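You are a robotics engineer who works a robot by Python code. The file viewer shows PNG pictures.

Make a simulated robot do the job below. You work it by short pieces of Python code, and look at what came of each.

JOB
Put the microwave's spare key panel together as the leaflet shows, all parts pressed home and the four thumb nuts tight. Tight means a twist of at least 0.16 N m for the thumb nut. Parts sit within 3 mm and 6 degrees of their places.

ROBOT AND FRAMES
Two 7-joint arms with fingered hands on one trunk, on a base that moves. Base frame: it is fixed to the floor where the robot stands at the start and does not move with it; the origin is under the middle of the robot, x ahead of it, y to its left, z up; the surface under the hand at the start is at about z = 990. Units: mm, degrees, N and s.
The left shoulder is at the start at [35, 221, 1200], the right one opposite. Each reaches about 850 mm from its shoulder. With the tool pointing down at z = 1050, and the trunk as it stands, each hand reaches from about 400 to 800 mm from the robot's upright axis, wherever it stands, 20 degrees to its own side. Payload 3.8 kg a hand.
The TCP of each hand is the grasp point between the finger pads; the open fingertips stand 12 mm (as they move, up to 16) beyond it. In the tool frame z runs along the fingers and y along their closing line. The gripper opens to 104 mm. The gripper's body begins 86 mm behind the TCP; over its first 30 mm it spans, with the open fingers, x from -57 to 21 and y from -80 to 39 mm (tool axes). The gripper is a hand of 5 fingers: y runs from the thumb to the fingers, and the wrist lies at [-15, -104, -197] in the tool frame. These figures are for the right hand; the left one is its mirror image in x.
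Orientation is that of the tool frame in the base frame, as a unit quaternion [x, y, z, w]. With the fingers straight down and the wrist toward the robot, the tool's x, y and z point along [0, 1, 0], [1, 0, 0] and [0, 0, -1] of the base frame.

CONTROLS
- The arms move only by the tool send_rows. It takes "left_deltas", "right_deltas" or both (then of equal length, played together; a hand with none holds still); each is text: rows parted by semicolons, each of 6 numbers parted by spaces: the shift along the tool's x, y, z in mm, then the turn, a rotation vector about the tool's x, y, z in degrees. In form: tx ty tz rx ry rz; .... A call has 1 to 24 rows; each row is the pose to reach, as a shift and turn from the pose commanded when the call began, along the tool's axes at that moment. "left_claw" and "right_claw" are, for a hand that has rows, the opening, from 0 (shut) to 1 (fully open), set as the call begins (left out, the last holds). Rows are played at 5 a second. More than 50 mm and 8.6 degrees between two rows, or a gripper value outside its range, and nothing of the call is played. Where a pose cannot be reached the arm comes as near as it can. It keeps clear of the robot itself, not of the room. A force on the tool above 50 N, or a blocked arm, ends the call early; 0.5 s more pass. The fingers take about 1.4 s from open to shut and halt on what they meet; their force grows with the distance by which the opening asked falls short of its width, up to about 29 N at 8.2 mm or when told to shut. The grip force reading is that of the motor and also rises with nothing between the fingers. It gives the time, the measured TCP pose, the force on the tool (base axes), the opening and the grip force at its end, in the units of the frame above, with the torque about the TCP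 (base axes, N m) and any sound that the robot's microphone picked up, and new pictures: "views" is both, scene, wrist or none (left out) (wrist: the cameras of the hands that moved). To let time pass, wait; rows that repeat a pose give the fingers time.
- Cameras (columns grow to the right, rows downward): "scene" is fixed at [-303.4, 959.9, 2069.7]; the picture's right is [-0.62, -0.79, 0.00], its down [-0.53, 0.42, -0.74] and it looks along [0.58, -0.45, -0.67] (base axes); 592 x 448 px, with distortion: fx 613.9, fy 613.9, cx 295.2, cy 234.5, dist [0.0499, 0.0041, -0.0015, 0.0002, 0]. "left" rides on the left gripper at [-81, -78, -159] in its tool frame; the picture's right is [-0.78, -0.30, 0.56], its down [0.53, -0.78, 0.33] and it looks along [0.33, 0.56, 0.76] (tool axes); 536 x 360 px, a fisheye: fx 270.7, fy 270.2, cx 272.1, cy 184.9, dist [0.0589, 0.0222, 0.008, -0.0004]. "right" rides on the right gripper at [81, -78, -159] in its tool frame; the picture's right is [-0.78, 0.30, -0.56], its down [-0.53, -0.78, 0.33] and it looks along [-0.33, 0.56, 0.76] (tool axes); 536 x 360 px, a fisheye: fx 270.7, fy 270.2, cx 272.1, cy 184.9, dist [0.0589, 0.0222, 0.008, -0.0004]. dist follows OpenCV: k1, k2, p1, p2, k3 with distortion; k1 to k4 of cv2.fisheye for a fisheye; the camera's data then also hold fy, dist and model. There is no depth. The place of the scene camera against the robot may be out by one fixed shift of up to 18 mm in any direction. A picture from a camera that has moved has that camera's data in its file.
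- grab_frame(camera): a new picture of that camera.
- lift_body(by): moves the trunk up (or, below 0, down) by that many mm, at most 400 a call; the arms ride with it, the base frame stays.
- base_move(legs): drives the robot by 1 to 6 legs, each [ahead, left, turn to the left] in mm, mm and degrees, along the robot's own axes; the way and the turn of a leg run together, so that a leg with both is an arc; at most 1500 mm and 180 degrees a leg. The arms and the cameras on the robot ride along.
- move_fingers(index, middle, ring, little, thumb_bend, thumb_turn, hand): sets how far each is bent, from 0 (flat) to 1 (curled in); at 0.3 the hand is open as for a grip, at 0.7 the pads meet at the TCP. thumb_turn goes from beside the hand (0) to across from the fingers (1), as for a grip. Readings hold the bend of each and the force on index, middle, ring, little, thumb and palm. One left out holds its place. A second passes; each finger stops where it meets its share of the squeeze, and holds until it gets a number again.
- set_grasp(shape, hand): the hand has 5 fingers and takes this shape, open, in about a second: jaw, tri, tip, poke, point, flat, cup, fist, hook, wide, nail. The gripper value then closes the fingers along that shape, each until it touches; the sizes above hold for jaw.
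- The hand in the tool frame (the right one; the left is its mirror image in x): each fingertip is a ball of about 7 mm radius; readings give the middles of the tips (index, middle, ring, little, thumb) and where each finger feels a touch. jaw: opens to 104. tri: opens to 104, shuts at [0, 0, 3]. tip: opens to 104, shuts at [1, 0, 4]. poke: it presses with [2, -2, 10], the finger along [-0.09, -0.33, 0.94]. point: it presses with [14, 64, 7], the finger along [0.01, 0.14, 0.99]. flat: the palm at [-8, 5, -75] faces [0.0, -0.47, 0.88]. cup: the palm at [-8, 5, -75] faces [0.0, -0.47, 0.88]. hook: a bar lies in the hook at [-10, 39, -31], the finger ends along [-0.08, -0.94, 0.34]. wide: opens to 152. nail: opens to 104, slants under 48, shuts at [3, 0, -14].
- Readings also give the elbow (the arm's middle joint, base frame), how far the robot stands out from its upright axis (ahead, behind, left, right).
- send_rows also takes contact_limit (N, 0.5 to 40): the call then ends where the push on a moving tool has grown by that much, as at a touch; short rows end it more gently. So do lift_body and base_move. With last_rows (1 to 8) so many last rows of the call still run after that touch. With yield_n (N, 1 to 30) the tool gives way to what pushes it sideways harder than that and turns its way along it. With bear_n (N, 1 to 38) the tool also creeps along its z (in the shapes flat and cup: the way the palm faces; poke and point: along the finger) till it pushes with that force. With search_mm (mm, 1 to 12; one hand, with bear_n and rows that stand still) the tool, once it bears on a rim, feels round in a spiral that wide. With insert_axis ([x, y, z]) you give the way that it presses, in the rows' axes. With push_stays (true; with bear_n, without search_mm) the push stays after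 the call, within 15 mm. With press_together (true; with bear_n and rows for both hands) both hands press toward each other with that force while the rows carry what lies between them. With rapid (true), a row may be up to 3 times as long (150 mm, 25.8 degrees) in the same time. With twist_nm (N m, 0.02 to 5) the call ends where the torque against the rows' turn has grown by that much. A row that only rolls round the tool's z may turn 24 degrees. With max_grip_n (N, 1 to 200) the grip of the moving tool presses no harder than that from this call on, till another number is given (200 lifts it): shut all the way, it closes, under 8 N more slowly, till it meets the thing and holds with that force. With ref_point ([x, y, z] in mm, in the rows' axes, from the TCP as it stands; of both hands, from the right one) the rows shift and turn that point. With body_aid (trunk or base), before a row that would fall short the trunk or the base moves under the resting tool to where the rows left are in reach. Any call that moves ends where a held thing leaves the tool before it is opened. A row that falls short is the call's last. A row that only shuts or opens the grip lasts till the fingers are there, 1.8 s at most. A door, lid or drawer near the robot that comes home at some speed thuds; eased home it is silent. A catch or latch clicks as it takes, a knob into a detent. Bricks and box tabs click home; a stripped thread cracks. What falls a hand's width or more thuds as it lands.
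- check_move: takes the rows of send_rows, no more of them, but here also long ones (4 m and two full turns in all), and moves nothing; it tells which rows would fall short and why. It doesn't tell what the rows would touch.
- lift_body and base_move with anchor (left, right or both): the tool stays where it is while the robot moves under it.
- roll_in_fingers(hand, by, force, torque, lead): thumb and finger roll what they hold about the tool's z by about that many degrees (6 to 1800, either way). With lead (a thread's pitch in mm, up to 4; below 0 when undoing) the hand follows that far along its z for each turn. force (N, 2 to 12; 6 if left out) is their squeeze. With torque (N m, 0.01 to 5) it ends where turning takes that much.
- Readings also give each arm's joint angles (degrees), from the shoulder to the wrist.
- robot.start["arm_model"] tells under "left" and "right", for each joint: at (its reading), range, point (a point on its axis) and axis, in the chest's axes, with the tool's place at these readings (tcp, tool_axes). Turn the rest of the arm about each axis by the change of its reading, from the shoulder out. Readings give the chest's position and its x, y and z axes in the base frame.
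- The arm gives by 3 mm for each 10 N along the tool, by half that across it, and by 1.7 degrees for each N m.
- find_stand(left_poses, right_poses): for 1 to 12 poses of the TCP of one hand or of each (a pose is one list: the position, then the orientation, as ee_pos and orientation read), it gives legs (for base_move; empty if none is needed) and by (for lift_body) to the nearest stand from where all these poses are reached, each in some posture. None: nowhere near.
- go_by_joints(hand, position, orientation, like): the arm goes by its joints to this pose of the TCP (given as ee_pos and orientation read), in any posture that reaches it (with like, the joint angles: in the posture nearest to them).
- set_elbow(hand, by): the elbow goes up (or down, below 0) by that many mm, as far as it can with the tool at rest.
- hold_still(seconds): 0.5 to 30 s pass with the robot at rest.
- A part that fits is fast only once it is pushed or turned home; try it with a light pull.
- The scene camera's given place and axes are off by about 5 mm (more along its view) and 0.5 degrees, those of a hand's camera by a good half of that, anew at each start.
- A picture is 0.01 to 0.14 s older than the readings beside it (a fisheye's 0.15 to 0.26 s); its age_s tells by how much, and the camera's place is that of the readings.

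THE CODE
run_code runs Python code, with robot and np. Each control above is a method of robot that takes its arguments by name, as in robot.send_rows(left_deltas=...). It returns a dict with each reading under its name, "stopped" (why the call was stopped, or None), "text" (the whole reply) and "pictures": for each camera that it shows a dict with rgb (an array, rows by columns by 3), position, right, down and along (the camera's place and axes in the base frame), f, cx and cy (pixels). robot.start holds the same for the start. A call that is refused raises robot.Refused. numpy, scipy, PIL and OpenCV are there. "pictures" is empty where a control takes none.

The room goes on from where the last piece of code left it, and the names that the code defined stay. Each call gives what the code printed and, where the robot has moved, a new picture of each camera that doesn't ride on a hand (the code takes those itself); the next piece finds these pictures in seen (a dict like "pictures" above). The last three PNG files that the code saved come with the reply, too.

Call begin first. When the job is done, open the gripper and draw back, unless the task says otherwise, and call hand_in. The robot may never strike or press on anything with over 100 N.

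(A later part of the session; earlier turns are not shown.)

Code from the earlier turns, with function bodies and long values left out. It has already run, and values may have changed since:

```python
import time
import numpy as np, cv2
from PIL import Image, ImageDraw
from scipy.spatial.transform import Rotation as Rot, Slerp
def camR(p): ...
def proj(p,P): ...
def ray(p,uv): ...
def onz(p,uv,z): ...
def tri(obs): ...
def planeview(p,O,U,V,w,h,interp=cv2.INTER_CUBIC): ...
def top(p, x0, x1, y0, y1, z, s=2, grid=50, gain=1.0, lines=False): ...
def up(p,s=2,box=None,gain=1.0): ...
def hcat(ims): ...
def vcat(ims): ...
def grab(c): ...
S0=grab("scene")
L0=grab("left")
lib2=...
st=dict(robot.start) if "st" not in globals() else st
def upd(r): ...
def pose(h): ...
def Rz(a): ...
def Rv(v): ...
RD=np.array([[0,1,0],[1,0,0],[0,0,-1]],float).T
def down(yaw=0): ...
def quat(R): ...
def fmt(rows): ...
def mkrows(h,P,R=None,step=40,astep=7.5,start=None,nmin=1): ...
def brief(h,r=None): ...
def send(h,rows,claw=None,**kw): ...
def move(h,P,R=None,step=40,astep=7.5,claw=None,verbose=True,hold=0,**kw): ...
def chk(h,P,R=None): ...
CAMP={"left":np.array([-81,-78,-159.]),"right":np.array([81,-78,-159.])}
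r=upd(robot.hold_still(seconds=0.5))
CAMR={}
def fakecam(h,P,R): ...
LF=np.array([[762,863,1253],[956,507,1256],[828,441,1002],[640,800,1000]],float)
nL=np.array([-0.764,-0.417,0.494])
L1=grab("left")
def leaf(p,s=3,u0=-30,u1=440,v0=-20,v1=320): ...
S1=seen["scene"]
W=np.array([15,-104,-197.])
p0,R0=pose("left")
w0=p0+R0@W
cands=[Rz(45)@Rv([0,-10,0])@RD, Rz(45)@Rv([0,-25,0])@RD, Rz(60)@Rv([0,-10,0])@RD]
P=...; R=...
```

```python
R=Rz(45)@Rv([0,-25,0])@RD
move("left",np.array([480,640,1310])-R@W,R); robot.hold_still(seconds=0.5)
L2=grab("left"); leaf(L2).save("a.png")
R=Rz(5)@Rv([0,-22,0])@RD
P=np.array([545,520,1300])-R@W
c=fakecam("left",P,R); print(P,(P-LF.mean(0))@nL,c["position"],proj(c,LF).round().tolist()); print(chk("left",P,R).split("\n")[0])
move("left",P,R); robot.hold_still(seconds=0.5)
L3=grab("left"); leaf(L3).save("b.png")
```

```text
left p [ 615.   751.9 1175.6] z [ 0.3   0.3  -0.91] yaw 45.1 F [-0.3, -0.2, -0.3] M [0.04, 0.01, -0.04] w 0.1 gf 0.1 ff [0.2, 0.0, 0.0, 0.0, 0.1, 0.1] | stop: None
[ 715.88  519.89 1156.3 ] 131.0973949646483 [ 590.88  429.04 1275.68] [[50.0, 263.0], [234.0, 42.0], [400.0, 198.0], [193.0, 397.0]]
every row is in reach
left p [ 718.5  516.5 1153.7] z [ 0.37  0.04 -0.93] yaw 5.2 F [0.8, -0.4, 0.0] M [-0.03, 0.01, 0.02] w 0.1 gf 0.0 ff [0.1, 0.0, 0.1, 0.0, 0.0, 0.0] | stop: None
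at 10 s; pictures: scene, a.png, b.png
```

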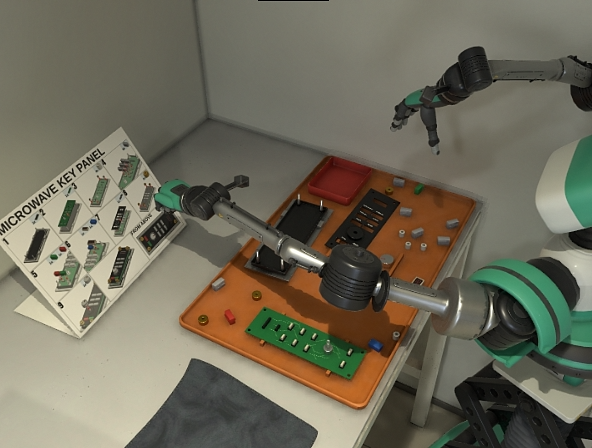

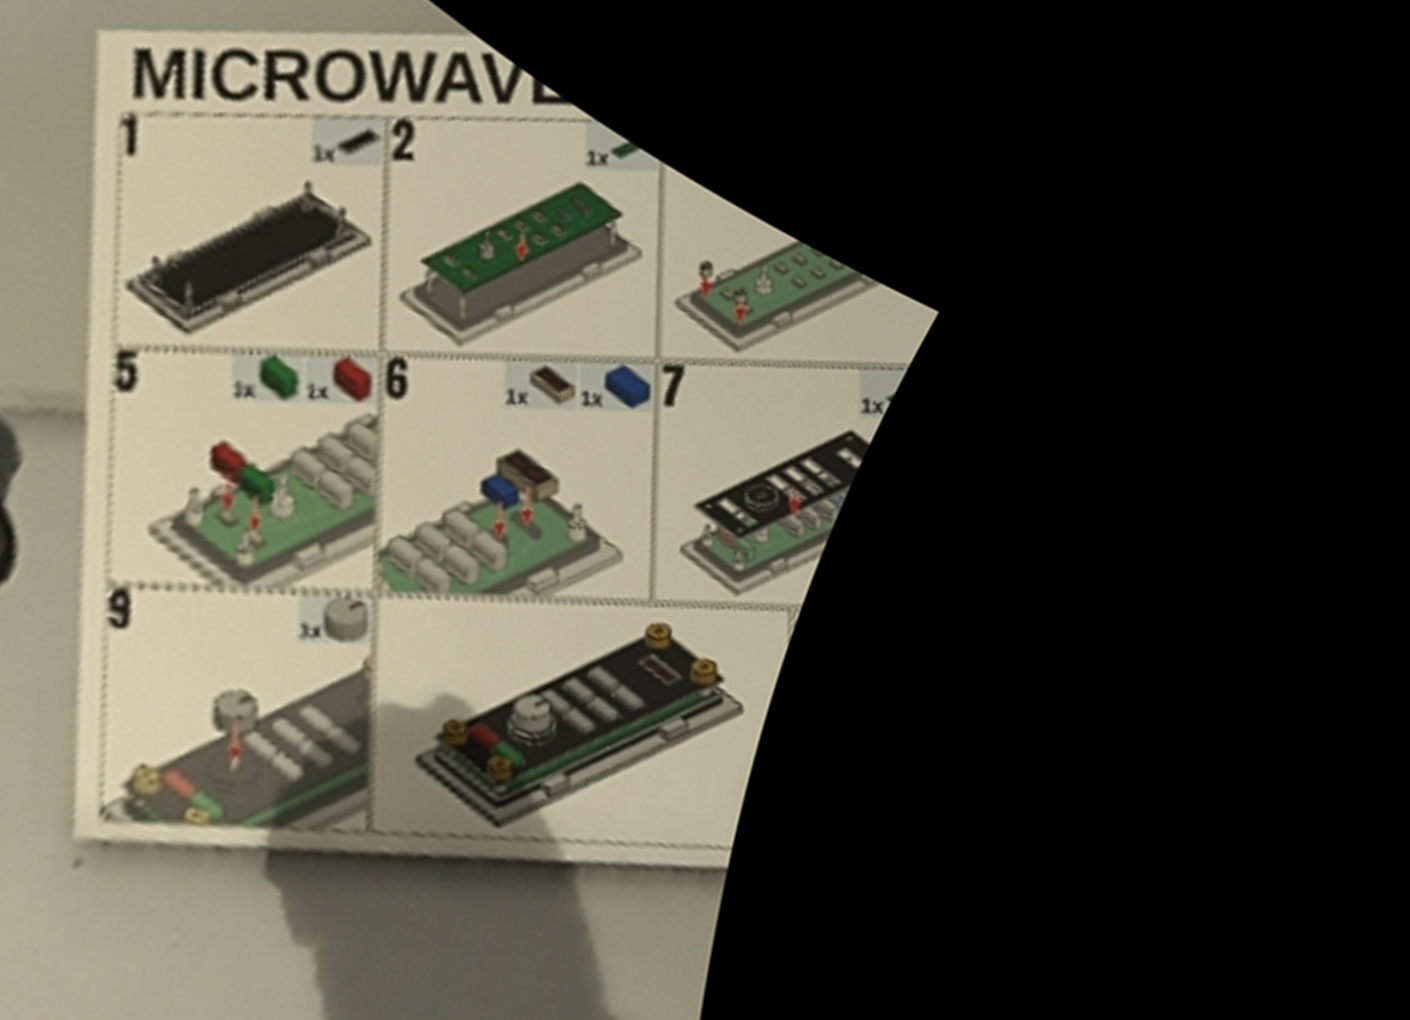

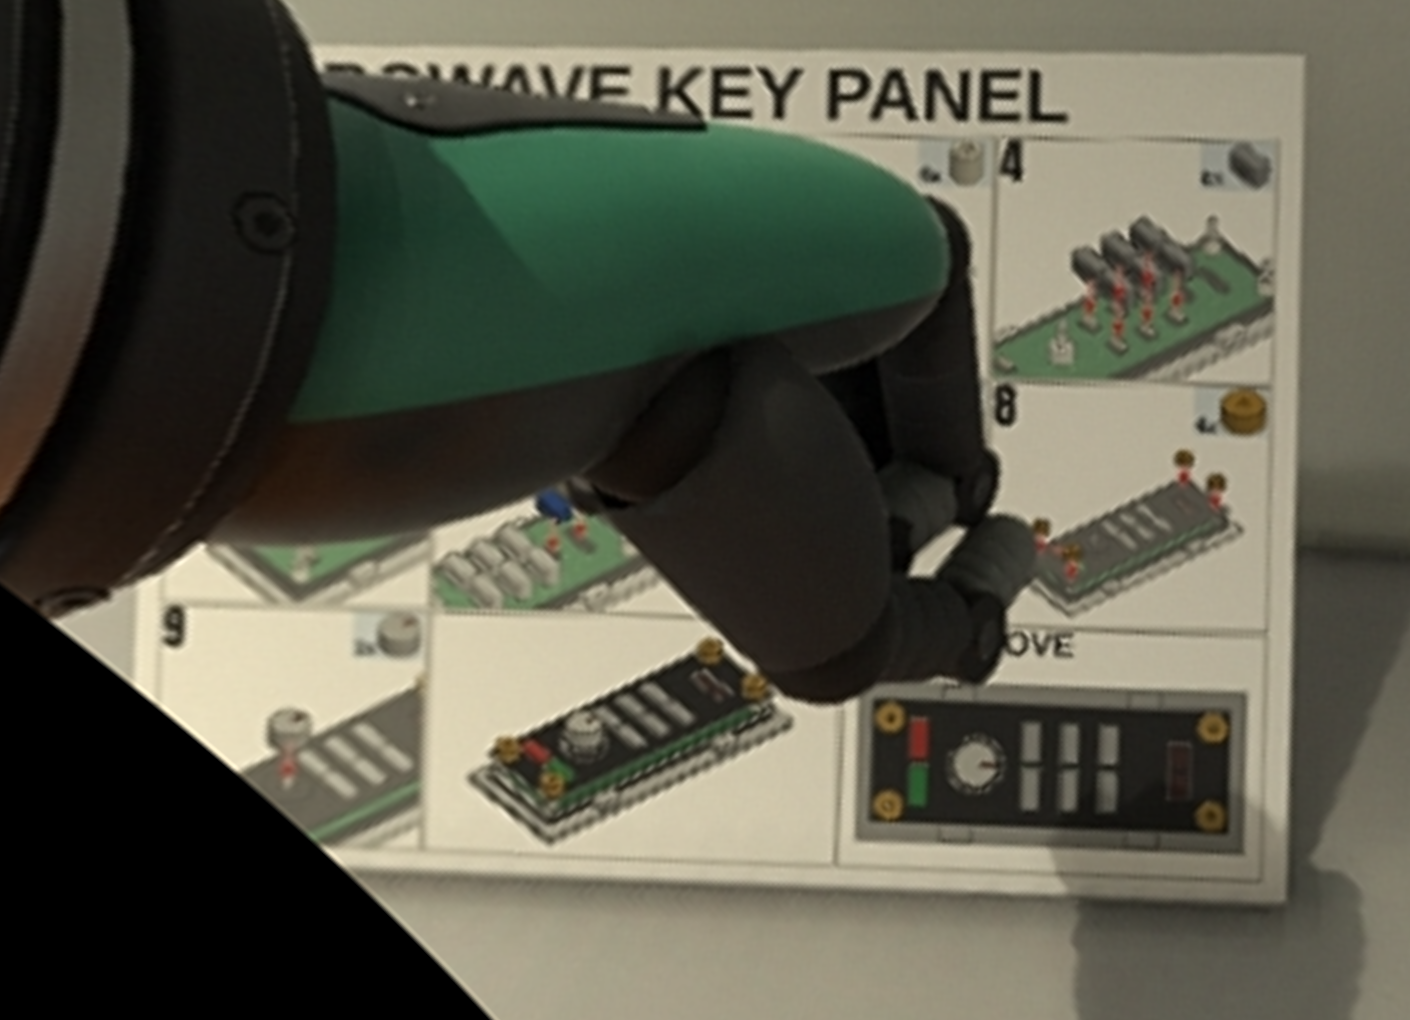

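```python
R0p=grab("right")
print("corner",tri([(S0,(208,118.5)),(R0p,(280.5,38))]))
print("near corner",tri([(S0,(486,202)),(R0p,(295,331))]))
for uv in [(280.5,38),(283,100),(286,140),(290,220),(295,331)]: print(onz(R0p,uv,990))
for h,p in (("left",L3),):
    P,R=pose(h); print(R.T@(p["position"]-P))
shots=[]
def shot(h,wait=0.5):
    r=upd(robot.hold_still(seconds=wait)); p=grab(h); p["hand"]=h; p["P"],p["R"]=pose(h); p["tips"]=np.array(st[h+"_fingertips"]); shots.append(p); p["id"]=len(shots)-1
    return p
move("left",[600,560,1150],down(10))
move("left",[590,580,1100],down(21))
a=shot("left"); up(a).save("a.png")
move("left",[470,560,1090],down(21))
b=shot("left"); up(b).save("b.png")
for p in (a,b): print(p["R"].T@(p["position"]-p["P"]))
up(S1,3,(280,130,592,448)).save("c.png")
print(st["left_joint angles"],st["left_elbow"])
```

```text
corner (array([1236.89,  114.79, 1003.24]), array([5.72, 5.72]))
near corner (array([ 412.07, -256.  ,  985.6 ]), array([9.49, 9.49]))
[1273.4  111.8  990. ]
[987.65   0.04 990.  ]
[858.25 -56.39 990.  ]
[ 651.42 -141.95  990.  ]
[ 415.26 -241.84  990.  ]
[ -79.27  -79.27 -160.35]
left p [ 599.2  564.8 1151.8] z [ 0. -0. -1.] yaw 9.7 F [0.7, -0.7, 0.6] M [-0.05, -0.01, 0.01] w 0.1 gf 0.0 ff [0.1, 0.0, 0.1, 0.0, 0.1, 0.0] | stop: None
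left p [ 586.2  578.3 1100.5] z [ 0.    0.01 -1.  ] yaw 20.8 F [0.3, -0.2, -0.1] M [0.0, 0.0, 0.01] w 0.1 gf 0.1 ff [0.0, 0.0, 0.1, 0.0, 0.0, 0.1] | stop: None
left p [ 470.5  561.  1089. ] z [-0.  0. -1.] yaw 21.4 F [0.8, -0.2, -0.4] M [-0.03, 0.0, 0.02] w 0.1 gf 0.0 ff [0.1, 0.1, 0.0, 0.0, 0.0, 0.1] | stop: None
[ -79.88  -76.34 -160.22]
[ -80.39  -78.08 -160.15]
[1.1, 82.4, 24.1, 93.9, 69.9, -76.3, 21.3] [60.5, 509.9, 1173.9]
at 15 s; pictures: scene, a.png, b.png, c.png
```

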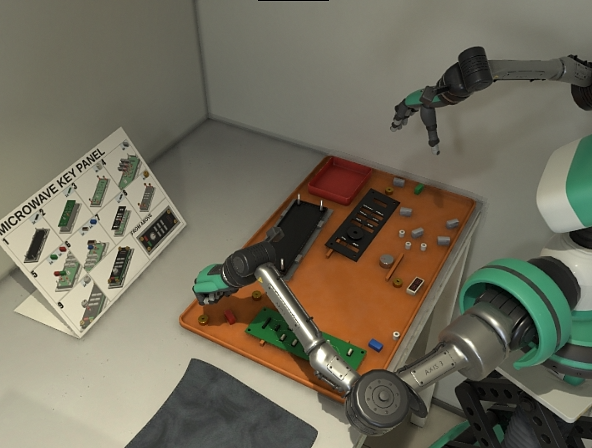

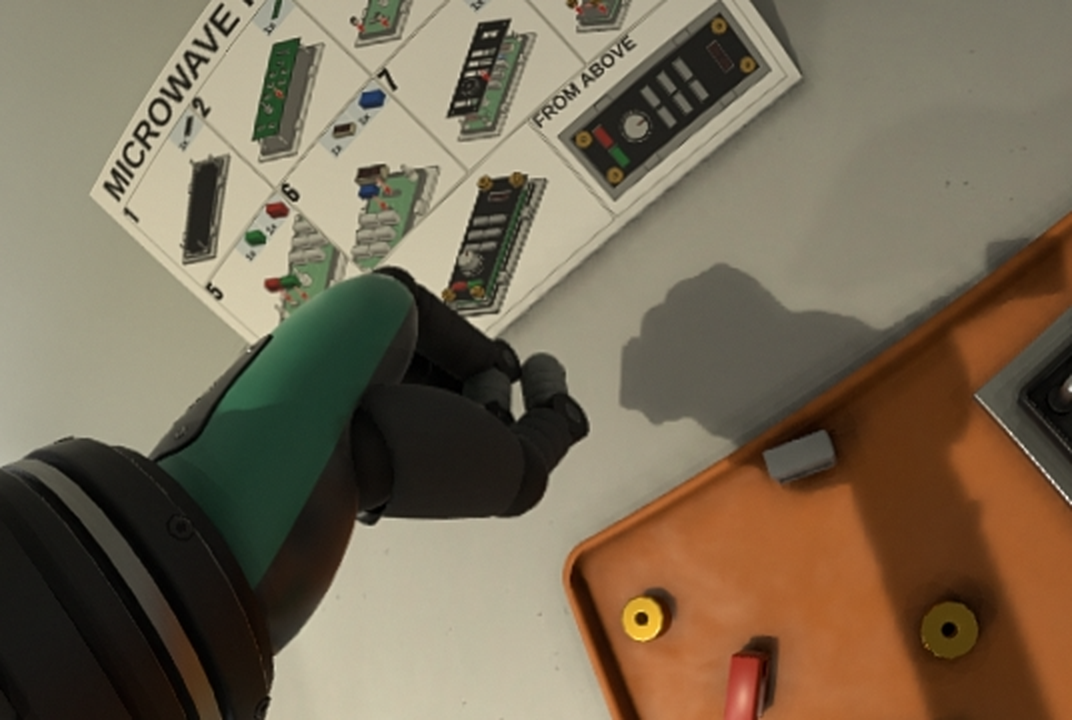

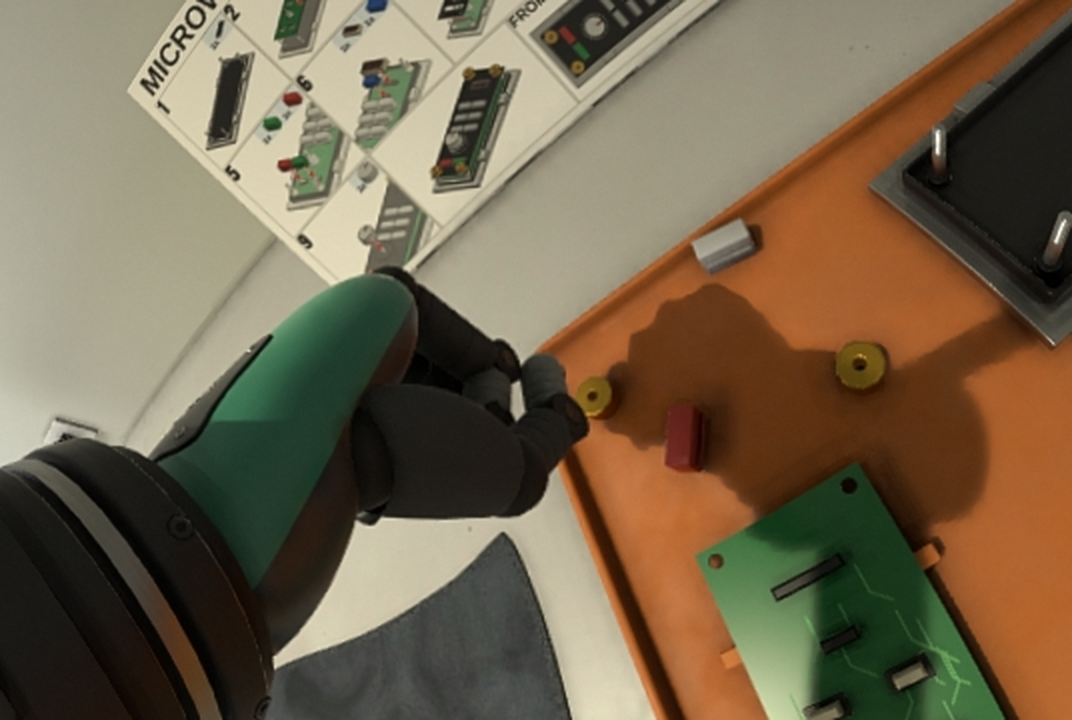

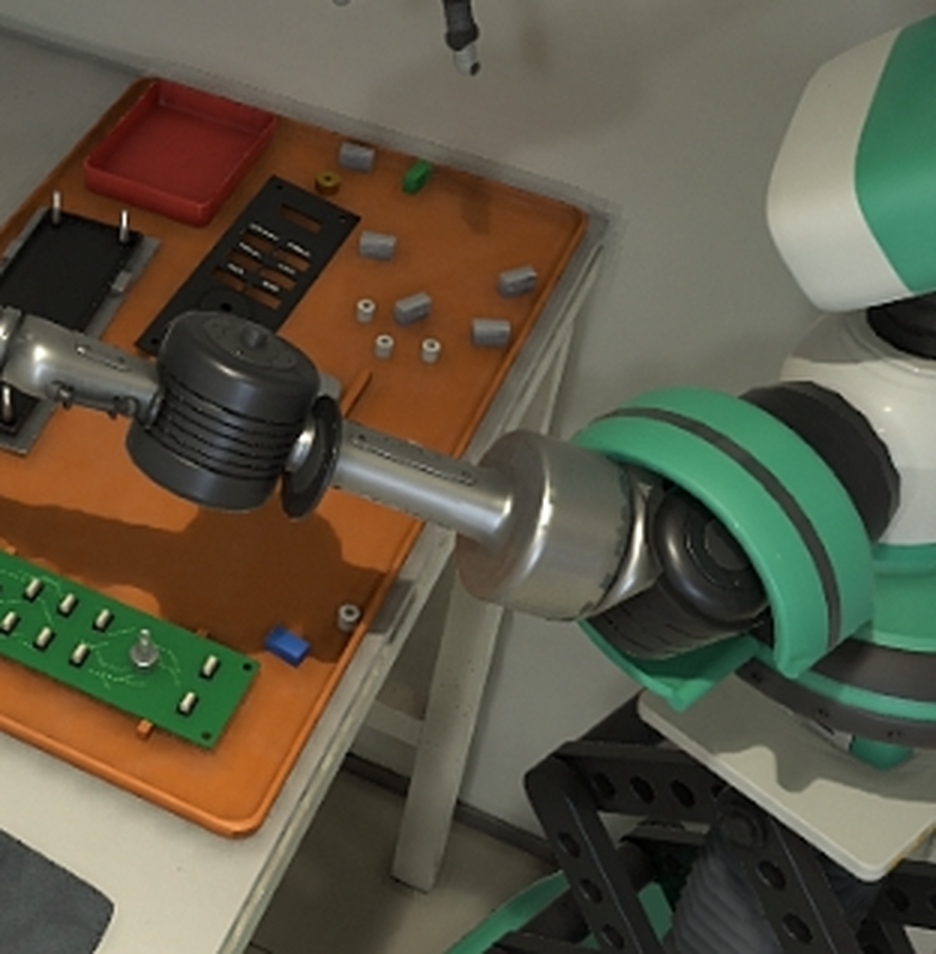

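```python
move("left",[380,520,1100],down(22))
for i in range(6):
    r=upd(robot.hold_still(seconds=0.5)); p=grab("left"); P,R=pose("left")
    print(r["time_s"],P,st["left_orientation"],p["position"],R.T@(p["position"]-P),st["chest position"],st["robot x, y, heading"],st["left_elbow"])
print(robot.grab_frame(camera="left")["text"])
print(repr(st["left_ee_pos"]),repr(p["right"]))
a=shot("left"); up(a).save("a.png")
```

```text
left p [ 381.8  520.2 1099.2] z [ 0.  0. -1.] yaw 21.9 F [-0.6, 0.2, 0.0] M [-0.03, 0.02, -0.01] w 0.1 gf 0.0 ff [0.0, 0.1, 0.0, 0.0, 0.0, 0.0] | stop: None
16.7 [ 381.8  520.3 1099.3] [0.56, 0.829, 0.001, 0.001] [ 339.4  415.4 1259.2] [ -81.57  -78.05 -160.07] [-3.9, 0.7, 1200.9] [0.0, -0.3, 0.1] [31.0, 489.7, 1077.9]
17.2 [ 381.8  520.3 1099.3] [0.56, 0.829, 0.001, 0.001] [ 339.4  415.4 1259.1] [ -81.57  -78.05 -159.97] [-3.9, 0.7, 1200.9] [0.0, -0.3, 0.1] [31.0, 489.7, 1077.9]
17.7 [ 381.8  520.3 1099.2] [0.56, 0.829, 0.001, 0.001] [ 339.4  415.4 1259.1] [ -81.57  -78.05 -160.07] [-3.9, 0.7, 1200.9] [0.0, -0.3, 0.1] [32.0, 488.8, 1078.4]
18.2 [ 381.8  520.3 1099.2] [0.56, 0.829, 0.001, 0.001] [ 339.4  415.4 1259.1] [ -81.57  -78.05 -160.07] [-3.9, 0.7, 1200.9] [0.0, -0.3, 0.1] [32.0, 488.8, 1078.4]
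18.8 [ 381.8  520.3 1099.2] [0.56, 0.829, 0.001, 0.001] [ 339.4  415.4 1259.1] [ -81.57  -78.05 -160.07] [-3.9, 0.7, 1200.9] [0.0, -0.3, 0.1] [32.9, 485.8, 1080.9]
19.3 [ 381.8  520.3 1099.2] [0.56, 0.829, 0.001, 0.001] [ 339.4  415.4 1259.1] [ -81.57  -78.05 -160.07] [-3.9, 0.7, 1200.9] [0.0, -0.3, 0.1] [32.9, 485.8, 1080.9]
taken
[381.8, 520.3, 1099.2] array([ 0.02, -0.83, -0.56])
at 20 s; pictures: scene, a.png
```

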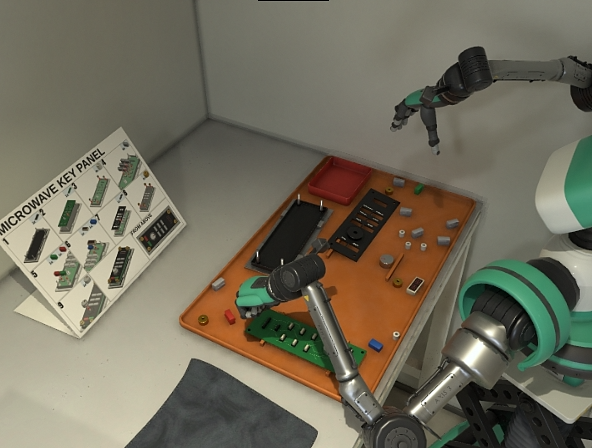

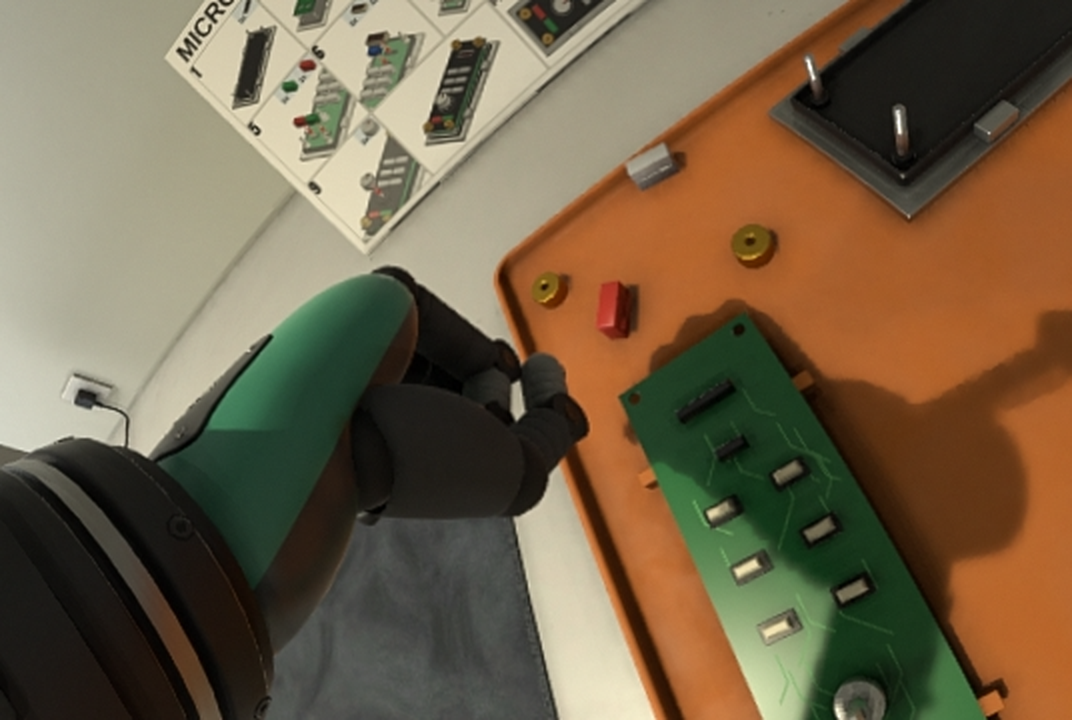

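```python
cum=np.zeros(3); log=[]
P0,Rr0=pose("left")
for d in [(0,0,0),(-10,0,0),(10,0,0),(0,10,0),(0,-10,0),(0,0,-10),(0,0,10),(-40,0,0),(-40,0,0),(-40,0,0),(40,0,0),(40,0,0),(40,0,0)]:
    r=send("left",[list(d)+[0,0,0]]); cum+=d
    Pe,_=pose("left")
    p=shot("left"); P,R=p["P"],p["R"]
    log.append(p)
    Rc=camR(p); 
    print(cum,"end",Rr0.T@(Pe-P0)-cum,"tcp err",Rr0.T@(P-P0)-cum,"cam err",Rr0.T@(p["position"]-log[0]["position"])-cum,"rot",np.degrees(Rot.from_matrix(Rr0.T@R).as_rotvec()),"camrot",np.degrees(Rot.from_matrix(Rr0.T@Rc.T@camR(log[0])@Rr0).as_rotvec()))
def gray(p): return cv2.cvtColor(p["rgb"],cv2.COLOR_RGB2GRAY).astype(np.float32)
for i in (2,4,6,12):
    print(i,cv2.phaseCorrelate(gray(log[0])[100:330,300:480],gray(log[i])[100:330,300:480]))
```

```text
[0. 0. 0.] end [0. 0. 0.] tcp err [0. 0. 0.] cam err [0. 0. 0.] rot [0. 0. 0.] camrot [-0.  0. -0.]
[-10.   0.   0.] end [-1.66 -1.56 -0.4 ] tcp err [-1.62 -1.66 -0.5 ] cam err [ 0.9  -0.96 -0.6 ] rot [0. 0. 0.] camrot [ 0.04 -0.02  0.04]
[0. 0. 0.] end [ 0.52 -0.23  1.2 ] tcp err [ 1.17 -0.5   1.4 ] cam err [ 1.84  0.53 -1.  ] rot [0. 0. 0.] camrot [-0.06  0.1   0.04]
[ 0. 10.  0.] end [-0.34  0.21  1.03] tcp err [-0.13  0.51  1.43] cam err [-0.04  0.55  0.73] rot [0. 0. 0.] camrot [ 0.09  0.02 -0.01]
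[0. 0. 0.] end [0.35 0.46 0.5 ] tcp err [ 0.  -0.   0.1] cam err [ 0.37  1.23 -2.  ] rot [ 0.22  0.13 -0.09] camrot [-0.06  0.01  0.1 ]
[  0.   0. -10.] end [-1.84 -1.57 -1.7 ] tcp err [-1.75 -1.53 -1.4 ] cam err [-1.88 -0.4   0.2 ] rot [ 0.22  0.13 -0.09] camrot [-0.02 -0.09  0.02]
[0. 0. 0.] end [-1.85 -1.28 -0.4 ] tcp err [-1.89 -1.19 -0.7 ] cam err [ 0.24 -0.33 -1.8 ] rot [-0.    0.   -0.09] camrot [ 0.16 -0.02  0.07]
[-40.   0.   0.] end [-1.28 -1.62 -4.08] tcp err [-1.32 -1.52 -3.98] cam err [-0.78 -1.52 -3.68] rot [-0.    0.   -0.09] camrot [-0.02 -0.01  0.01]
[-80.   0.   0.] end [-0.52  0.27 -3.86] tcp err [-0.86  0.57 -3.85] cam err [-1.19  0.33 -4.26] rot [-0.    0.   -0.09] camrot [-0.08 -0.03  0.09]
[-120.    0.    0.] end [ 0.24  0.54 -2.73] tcp err [-0.5   0.77 -0.83] cam err [-0.09  0.83 -1.83] rot [ 0.16  0.03 -0.09] camrot [ 0.   -0.09  0.1 ]
[-80.   0.   0.] end [-1.78  0.19 -1.16] tcp err [-1.41  0.33 -0.76] cam err [-0.52  1.88 -1.65] rot [ 0.16  0.03 -0.09] camrot [-0.   -0.01 -0.01]
[-40.   0.   0.] end [-0.88  1.66 -1.57] tcp err [-0.71  1.52 -1.37] cam err [-0.    0.83 -2.78] rot [ 0.16  0.03 -0.09] camrot [ 0.1  -0.03  0.05]
[0. 0. 0.] end [-1.05  3.14 -1.99] tcp err [-0.84  2.9  -1.89] cam err [ 0.16  3.09 -0.99] rot [ 0.16  0.03 -0.09] camrot [ 0.04 -0.06  0.04]
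2 ((0.010077244005472608, 0.194355804796146), 0.981502688549183)
4 ((0.4635376280286465, 0.6327436849161217), 0.9851213181460345)
6 ((-0.3879214583101316, 0.3098969775640228), 0.9852219990006199)
12 ((-0.52462439992226, 0.4891446184792727), 0.3023672732600459)
at 35 s; pictures: scene
```

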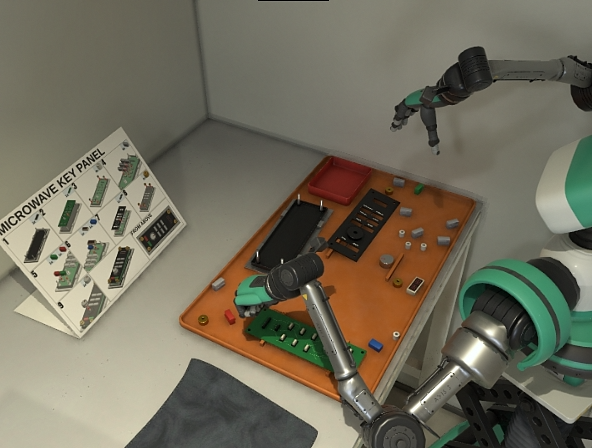

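```python
TA=22.8; FW=np.array([np.cos(np.radians(TA)),np.sin(np.radians(TA)),0]); LT=np.array([-FW[1],FW[0],0])
def lat(P): return float(np.asarray(P)@LT)
print(lat(st["right_elbow"]),st["right_elbow"],st["right_joint angles"])
for k in range(5):
    P,R=pose("right")
    move("right",P+[-6,0,30],R,verbose=False)
    print(st["right_ee_pos"],st["right_elbow"],"elbow lat %.0f"%lat(st["right_elbow"]),st["right_joint angles"],st["right_contact_force"],st["chest position"])
    if lat(st["right_elbow"])<-310: break
```

```text
-307.2433739569337 [219.3, -241.1, 1432.3] [147.0, 10.0, -94.3, 80.6, -75.2, 90.8, -109.8]
[418.8, 70.6, 1356.1] [211.9, -236.2, 1437.5] elbow lat -300 [148.6, 8.4, -92.6, 75.3, -74.1, 94.0, -112.9] [0.6, 0.3, -0.2] [-3.8, 0.6, 1202.9]
[415.3, 68.4, 1384.2] [203.6, -222.9, 1441.4] elbow lat -284 [150.1, 6.3, -91.3, 69.0, -73.4, 97.1, -116.6] [-0.6, -0.2, 0.0] [-4.3, 0.6, 1203.1]
[407.0, 70.8, 1413.5] [195.9, -208.4, 1447.8] elbow lat -268 [151.9, 3.4, -90.0, 61.6, -72.9, 100.3, -120.2] [-0.7, -0.7, 0.9] [-4.4, 0.6, 1203.1]
[399.9, 70.1, 1445.0] [183.9, -187.3, 1450.1] elbow lat -244 [154.0, -0.4, -89.0, 52.7, -72.6, 103.7, -124.6] [-0.1, -0.1, -0.1] [-4.4, 0.5, 1203.1]
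[394.4, 71.6, 1475.1] [174.2, -158.1, 1450.5] elbow lat -213 [156.1, -6.5, -88.6, 39.5, -73.1, 107.4, -131.1] [-0.4, 0.2, -0.4] [-4.4, 0.7, 1203.1]
at 39 s; pictures: scene
```

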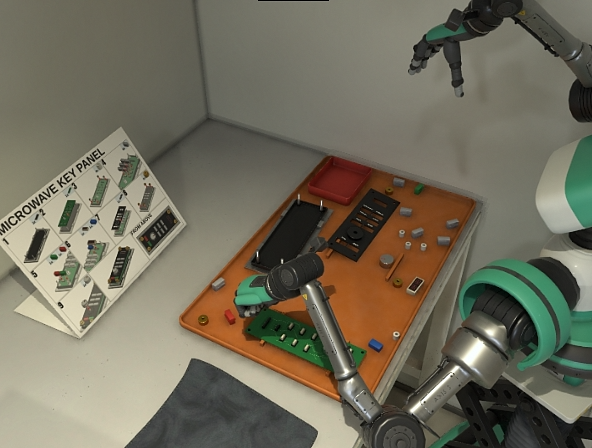

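```python
def T(f,l,z): return f*FW+l*LT+np.array([0,0,z])
def toT(P): P=np.asarray(P,float); return np.stack([P@FW,P@LT,P[...,2]],-1)
def topT(p,f0,f1,l0,l1,z,s=3,grid=20,gain=1.0):
    w=int(round((l1-l0)*s)); h=int(round((f1-f0)*s))
    a=planeview(p,T(f1,l1,z),-LT/s,-FW/s,w,h)
    if gain!=1: a=(255*(a/255.)**(1/gain)).astype(np.uint8)
    im=Image.fromarray(a); d=ImageDraw.Draw(im)
    if grid:
        xs=np.arange(np.ceil(f0/grid)*grid,f1+1e-6,grid); ys=np.arange(np.ceil(l0/grid)*grid,l1+1e-6,grid)
        for x in xs:
            r=(f1-x)*s; d.line([0,r,6,r],fill=(0,255,255)); d.text((8,r-5),f"{x:.0f}",fill=(0,255,255))
        for y in ys:
            c=(l1-y)*s; d.line([c,0,c,6],fill=(0,255,255)); d.text((c-8,8),f"{y:.0f}",fill=(0,255,255))
        for x in xs:
            for y in ys:
                r=(f1-x)*s;c=(l1-y)*s; d.point([c,r],fill=(0,255,255))
    return im
shots=[s for s in shots[:3]]
sv=[]
for f,l,z,y in [(440,320,1110,22),(430,200,1110,22),(470,80,1110,15),(470,-60,1110,10)]:
    P=T(f,l,z);R=down(y)
    t=chk("left",P,R).split("\n")[0]; print(t)
    if "every row" not in t: continue
    move("left",P,R); sv.append(shot("left")); print(st["left_elbow"],st["left_joint angles"])
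vcat([hcat([up(p,1.5) for p in sv[:2]]),hcat([up(p,1.5) for p in sv[2:]])]).save("a.png")
```

```text
every row is in reach
left p [ 278.2  465.  1109.2] z [ 0.  0. -1.] yaw 22.0 F [-0.5, 0.0, 0.3] M [0.0, 0.0, -0.03] w 0.1 gf 0.2 ff [0.0, 0.1, 0.0, 0.0, 0.1, 0.1] | stop: None
[-33.7, 464.8, 1056.9] [-23.2, 50.8, 74.1, 137.8, 69.1, -107.7, 23.9]
left hand would fall short: row 2, 3 (row 2: joint 4 at its end (1 is at the shoulder); short by 11.0 mm and 0.0 degrees; the last pose is in reach with the trunk moved by -50.0 mm; with body_aid the robot looks for a place from which the rows are in reach)
every row is in reach
left p [ 403.2  255.9 1110.5] z [ 0.01  0.   -1.  ] yaw 14.9 F [0.2, 0.5, 1.8] M [0.03, 0.01, 0.03] w 0.1 gf 0.1 ff [0.0, 0.0, 0.1, 0.0, 0.0, 0.0] | stop: None
[96.6, 498.7, 1262.8] [-28.6, 102.3, 54.8, 137.1, 76.8, -83.9, 71.9]
every row is in reach
left p [ 455.8  124.3 1111.3] z [-0. -0. -1.] yaw 10.1 F [-0.7, -0.1, 0.0] M [0.02, -0.02, 0.01] w 0.1 gf 0.1 ff [0.1, 0.1, 0.0, 0.0, 0.0, 0.0] | stop: None
[200.4, 409.9, 1352.1] [-38.5, 134.6, 61.7, 123.2, 82.6, -74.3, 85.9]
at 45 s; pictures: scene, a.png
```

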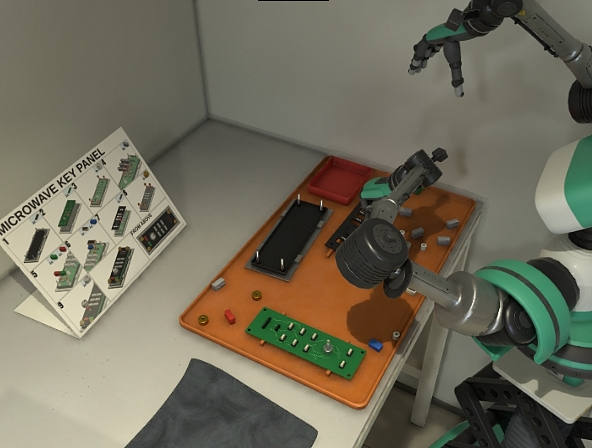

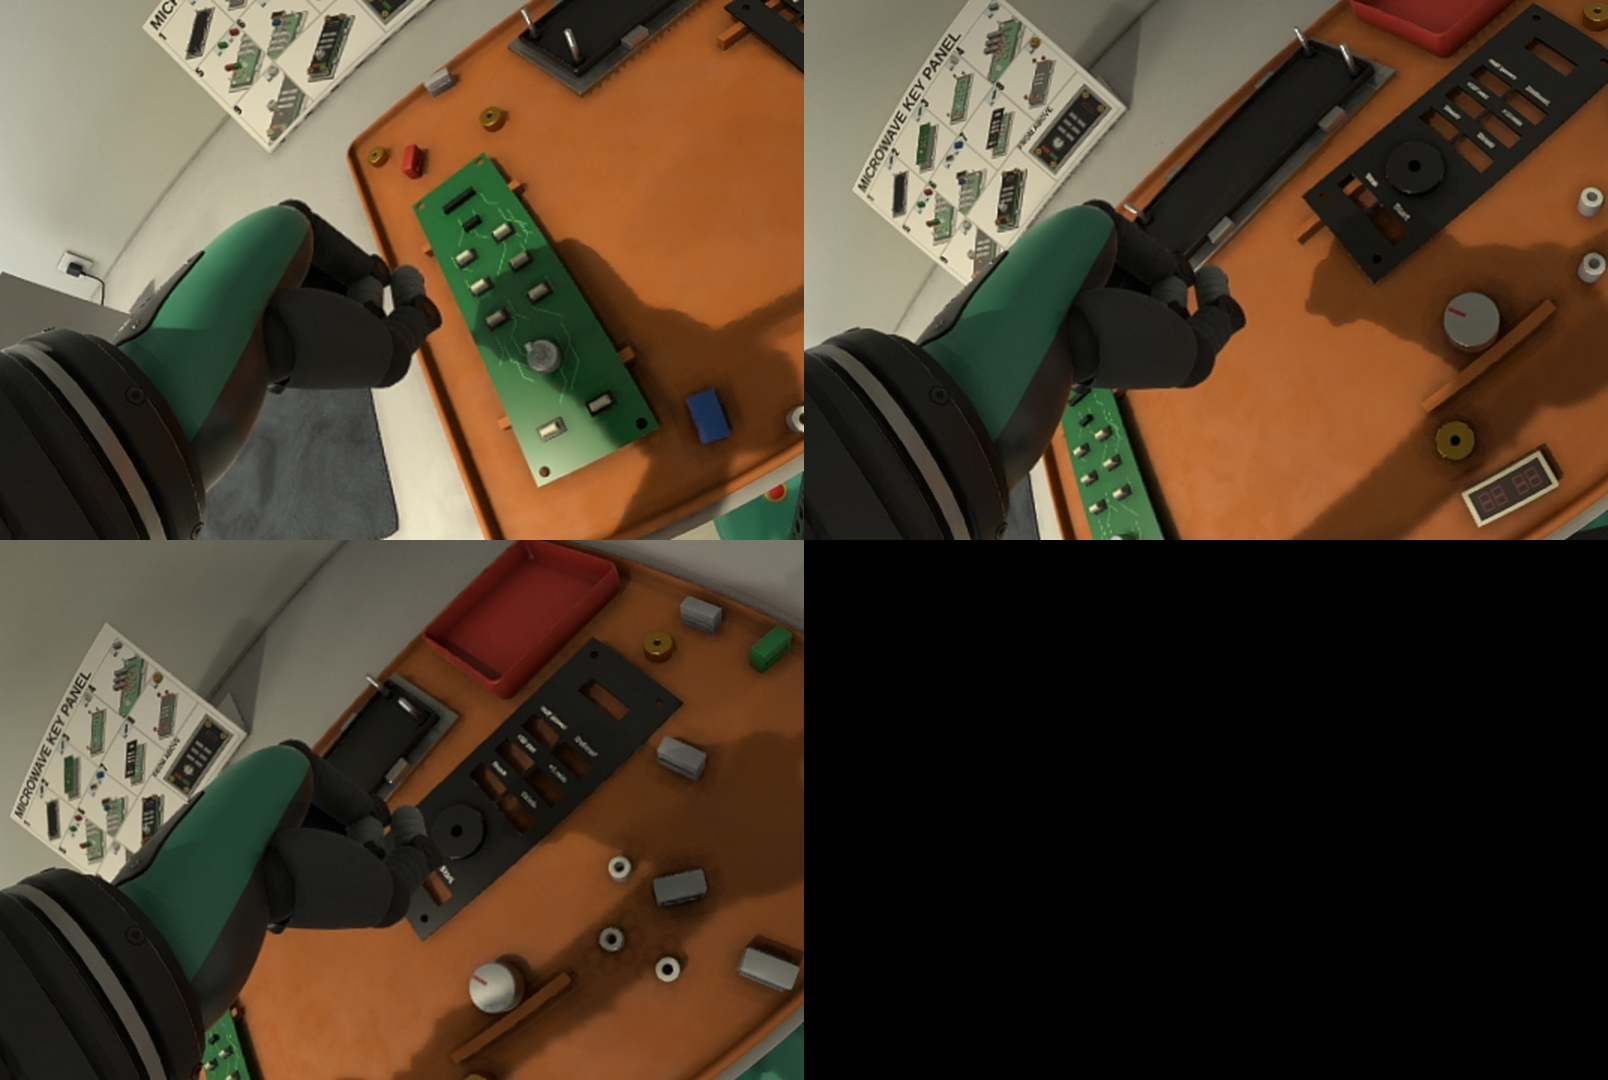

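```python
for f,l,z,y in [(480,-170,1110,10),(600,-170,1110,10),(650,-50,1110,15),(680,60,1120,22),(680,170,1120,22),(600,200,1110,0)]:
    P=T(f,l,z);R=down(y)
    t=chk("left",P,R).split("\n")[0]; print(t)
    if "every row" not in t: continue
    move("left",P,R); sv.append(shot("left")); print(st["left_elbow"],st["left_joint angles"])
ims=[up(p,1.5) for p in sv[3:]]
vcat([hcat(ims[i:i+2]) for i in range(0,len(ims),2)]).save("a.png")
```

```text
left hand would fall short: row 2 (row 2: joint 1, 2 at its end (1 is at the shoulder); short by 23.0 mm and 0.0 degrees; another posture of the arm reaches the last pose; with body_aid the robot looks for a place from which the rows are in reach)
left hand would fall short: row 3 (row 3: joint 1, 2 at its end (1 is at the shoulder); short by 43.0 mm and 0.0 degrees; another posture of the arm reaches the last pose; with body_aid the robot looks for a place from which the rows are in reach)
every row is in reach
left p [ 618.8  205.3 1111.9] z [-0.01  0.   -1.  ] yaw 14.9 F [-0.1, -0.3, -1.4] M [-0.01, 0.0, -0.01] w 0.1 gf 0.1 ff [0.0, 0.0, 0.1, 0.0, 0.0, 0.0] | stop: None
[249.9, 381.1, 1323.9] [-50.9, 141.6, 59.2, 86.5, 84.1, -65.1, 63.4]
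every row is in reach
left p [ 603.9  321.8 1114.1] z [ 0.01 -0.01 -1.  ] yaw 22.0 F [0.4, -0.2, 0.9] M [0.0, -0.02, -0.02] w 0.1 gf 0.2 ff [0.0, 0.1, 0.0, 0.0, 0.1, 0.0] | stop: None
[199.4, 437.0, 1310.0] [-46.5, 128.1, 55.6, 88.9, 81.7, -66.2, 59.0]
every row is in reach
left p [ 559.3  419.2 1121.7] z [-0.  0. -1.] yaw 21.6 F [0.4, 0.3, 0.0] M [0.0, 0.01, -0.02] w 0.1 gf 0.1 ff [0.1, 0.1, 0.0, 0.0, 0.1, 0.1] | stop: None
[142.9, 477.3, 1284.8] [-39.1, 112.7, 52.2, 92.5, 80.7, -67.9, 45.9]
every row is in reach
left p [ 475.6  418.  1110.2] z [ 0. -0. -1.] yaw 0.2 F [-0.6, 0.4, -0.4] M [-0.05, 0.0, -0.01] w 0.1 gf 0.1 ff [0.1, 0.0, 0.1, 0.0, 0.0, 0.0] | stop: None
[60.4, 513.9, 1212.0] [-30.1, 90.5, 52.8, 108.7, 83.7, -71.4, 20.4]
at 52 s; pictures: scene, a.png
```

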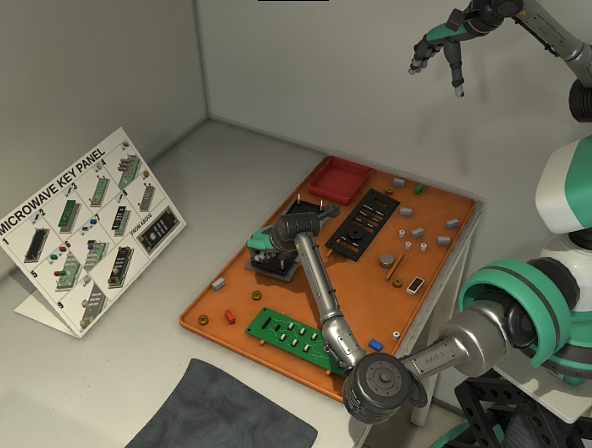

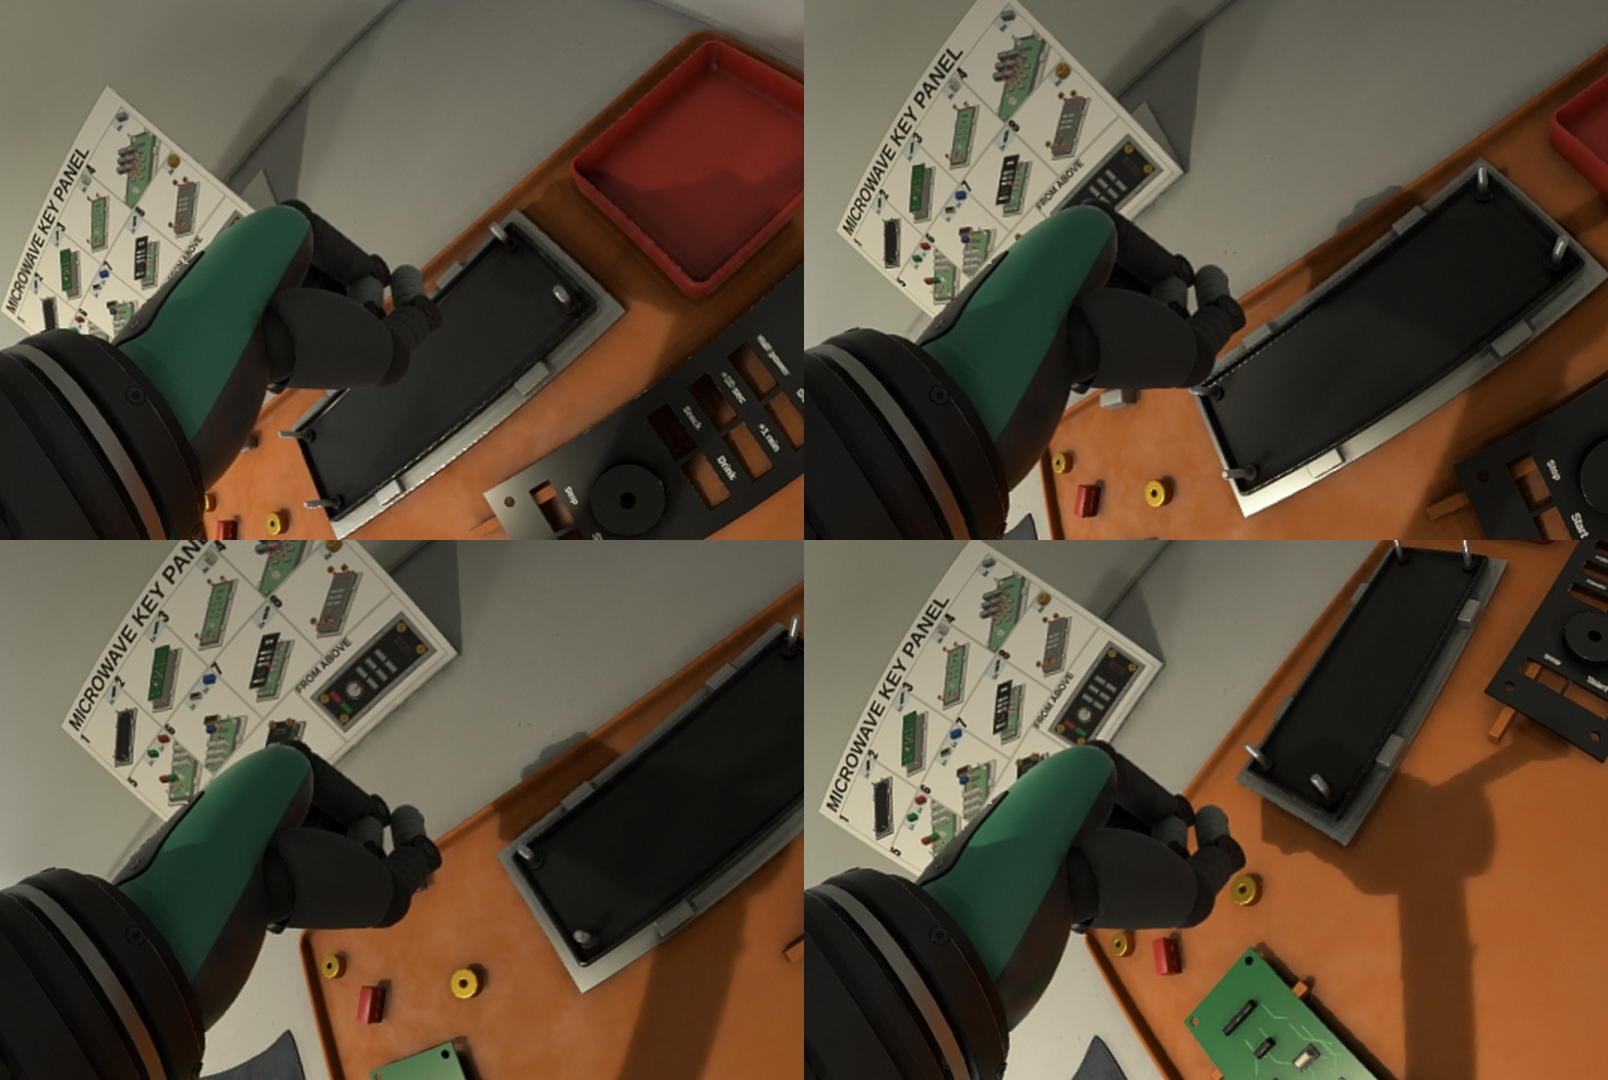

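```python
from scipy.optimize import least_squares
from scipy.sparse import lil_matrix
def handmask():
    m=np.ones((360,536),np.uint8)
    cv2.fillPoly(m,[np.array([(0,210),(75,210),(130,160),(165,128),(200,125),(275,160),(300,195),(315,300),(315,325),(270,320),(190,275),(145,335),(145,360),(0,360)])],0)
    return m
HM=handmask()
for p,nm in ((L0,"L0"),(L1,"L1"),(L2,"L2"),(L3,"L3")): p["hand"]="left"
cal=[L0,L1,L2,L3]+shots[:3]+sv+[log[9]]
sift=cv2.SIFT_create(contrastThreshold=0.02)
U=LF[1]-LF[0];U/=np.linalg.norm(U);V=LF[2]-LF[1];V-=U*(V@U);V/=np.linalg.norm(V)
planes={"tray":(T(780,400,1003),-LT/1.5,-FW/1.5,int(800*1.5),int(520*1.5)),"leaf":(LF[0]-20*U-20*V,U/1.5,V/1.5,int(450*1.5),int(330*1.5))}
feats={}
for nm,(O,Uu,Vv,w,h) in planes.items():
    for i,p in enumerate(cal):
        g=cv2.cvtColor(planeview(p,O,Uu,Vv,w,h),cv2.COLOR_RGB2GRAY)
        q=dict(p); q["rgb"]=cv2.erode(np.pad(HM[2:-2,2:-2],2),np.ones((9,9),np.uint8))
        m=planeview(q,O,Uu,Vv,w,h,cv2.INTER_NEAREST)
        kp,de=sift.detectAndCompute(g,m)
        kp2=[(k,d) for k,d in zip(kp,de if de is not None else []) if k.size<22]
        xy=np.array([k.pt for k,d in kp2]).reshape(-1,2)-0.25; de=np.array([d for k,d in kp2]).reshape(-1,128)
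        feats[nm,i]=(xy,de,proj(p,O+xy[:,:1]*Uu+xy[:,1:]*Vv))
par={}
def find(a):
    while par.setdefault(a,a)!=a: a=par[a]
    return a
for nm in planes:
    for i in range(len(cal)):
        for j in range(i):
            a,b=feats[nm,i],feats[nm,j]
            if len(a[0])<3 or len(b[0])<3: continue
            D=np.sqrt(np.maximum(((a[1]**2).sum(1)[:,None]+(b[1]**2).sum(1)[None]-2*a[1]@b[1].T),0))
            G=np.linalg.norm(a[0][:,None]-b[0][None],axis=2); D[G>25]=1e4
            for k in range(len(D)):
                l=D[k].argmin()
                if D[k,l]<170 and D[:,l].argmin()==k and D[k,l]<0.75*np.partition(D[k],1)[1]: par[find((nm,i,k))]=find((nm,j,l))
tr={}
for a in list(par): tr.setdefault(find(a),[]).append(a)
tracks=[]
for t in tr.values():
    ims=[x[1] for x in t]
    if len(t)>=3 and len(set(ims))==len(ims):
        ob=[(x[1],feats[x[0],x[1]][2][x[2]]) for x in t]
        X,res=tri([(cal[i],uv) for i,uv in ob])
        if res.max()<5 and X[2]>960: tracks.append((X,ob,t[0][0]))
print(len(tracks),sum(t[2]=="tray" for t in tracks),[sum(any(o[0]==i for o in t[1]) for t in tracks) for i in range(len(cal))])
def corr(p,m,d=None):
    # m: mount error (t,rotvec deg) in camera axes ; d: per picture error (world)
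    q=dict(p); C=camR(p); u,s,vt=np.linalg.svd(C); C=u@vt
    pos=np.asarray(p["position"])+C.T@m[:3]; C=Rv(m[3:6]).T@C
    if d is not None: pos=pos+d[:3]; C=C@Rv(d[3:]).T
    q["position"]=pos; q["right"],q["down"],q["along"]=C
    return q
def BA(cal,tracks,m0=np.zeros(6)):
    n=len(cal); N=len(tracks)
    idx=[[] for _ in cal]; uvs=[[] for _ in cal]
    for k,t in enumerate(tracks):
        for i,uv in t[1]: idx[i].append(k); uvs[i].append(uv)
    def f(x):
        m=x[:6]; d=x[6:6+6*n].reshape(n,6); X=x[6+6*n:].reshape(N,3); r=[m/np.array([3,3,3,.3,.3,.3])*.5,(d/np.array([.8,.8,.8,.06,.06,.06])).ravel()]
        for i,p in enumerate(cal):
            if idx[i]:
                e=(proj(corr(p,m,d[i]),X[idx[i]])-np.array(uvs[i]))/0.3
                e=e/np.sqrt(np.sqrt(1+(e**2).sum(1,keepdims=True)/2)); r.append(e.ravel())
        return np.concatenate(r)
    x0=np.r_[m0,np.zeros(6*n),np.array([t[0] for t in tracks]).ravel()]
    M=len(f(x0)); S=lil_matrix((M,len(x0)),dtype=int)
    for k in range(6+6*n): S[k,k]=1
    r=6+6*n
    for i in range(n):
        for k in idx[i]:
            S[r:r+2,:6]=1; S[r:r+2,6+6*i:12+6*i]=1; S[r:r+2,6+6*n+3*k:9+6*n+3*k]=1; r+=2
    from scipy.optimize._numdiff import approx_derivative, group_columns
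    from scipy.sparse.linalg import spsolve
    S=S.tocsr(); g=group_columns(S); x=x0
    for it in range(25):
        r=f(x); J=approx_derivative(f,x,method="2-point",abs_step=1e-4,sparsity=(S,g))
        H=(J.T@J).tocsc(); x=x-spsolve(H,J.T@r)
    r=f(x); cov=np.linalg.inv(H.toarray())
    return x[:6],x[6:6+6*n].reshape(n,6),x[6+6*n:].reshape(N,3),r,np.sqrt(np.diag(cov)[:6])
t0=time.time()
m,d,X,r,sd=BA(cal,tracks); print(time.time()-t0)
print(m,sd); print(d); print(np.sqrt(np.mean(r[6+6*len(cal):]**2))*0.3)
```

```text
1262 28 [402, 450, 281, 184, 400, 382, 309, 263, 611, 371, 416, 564, 620, 698, 559]
24.122703552246094
[ 4.11  4.06 -5.08  0.03 -0.27 -0.03] [1.3  1.31 1.49 0.07 0.07 0.07]
[[-0.23 -0.48  0.72  0.06 -0.02  0.03]
 [ 0.03 -0.46 -0.62 -0.03  0.04  0.01]
 [-0.02 -0.06 -0.24 -0.05 -0.02  0.03]
 [-0.06  1.32  0.34  0.02 -0.04  0.05]
 [ 0.13 -0.5  -0.17 -0.   -0.03  0.01]
 [ 0.08  0.05 -0.42  0.03 -0.04 -0.02]
 [-0.01  0.44  0.45 -0.02  0.01 -0.05]
 [-0.22 -0.82  0.41  0.02  0.03  0.03]
 [-0.12  0.53  0.13 -0.04 -0.03  0.02]
 [-0.1   0.18  0.33  0.01  0.01 -0.04]
 [-0.45 -0.73 -1.01  0.06  0.05  0.01]
 [-0.69 -0.79 -0.31 -0.06 -0.05  0.  ]
 [ 0.73  0.12 -0.21 -0.03  0.03 -0.06]
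 [ 0.18 -0.1   0.26 -0.    0.01 -0.02]
 [ 0.84  1.37  0.44  0.04  0.01  0.04]]
0.1483838779330405
at 52 s; pictures: none, as the robot has not moved
```

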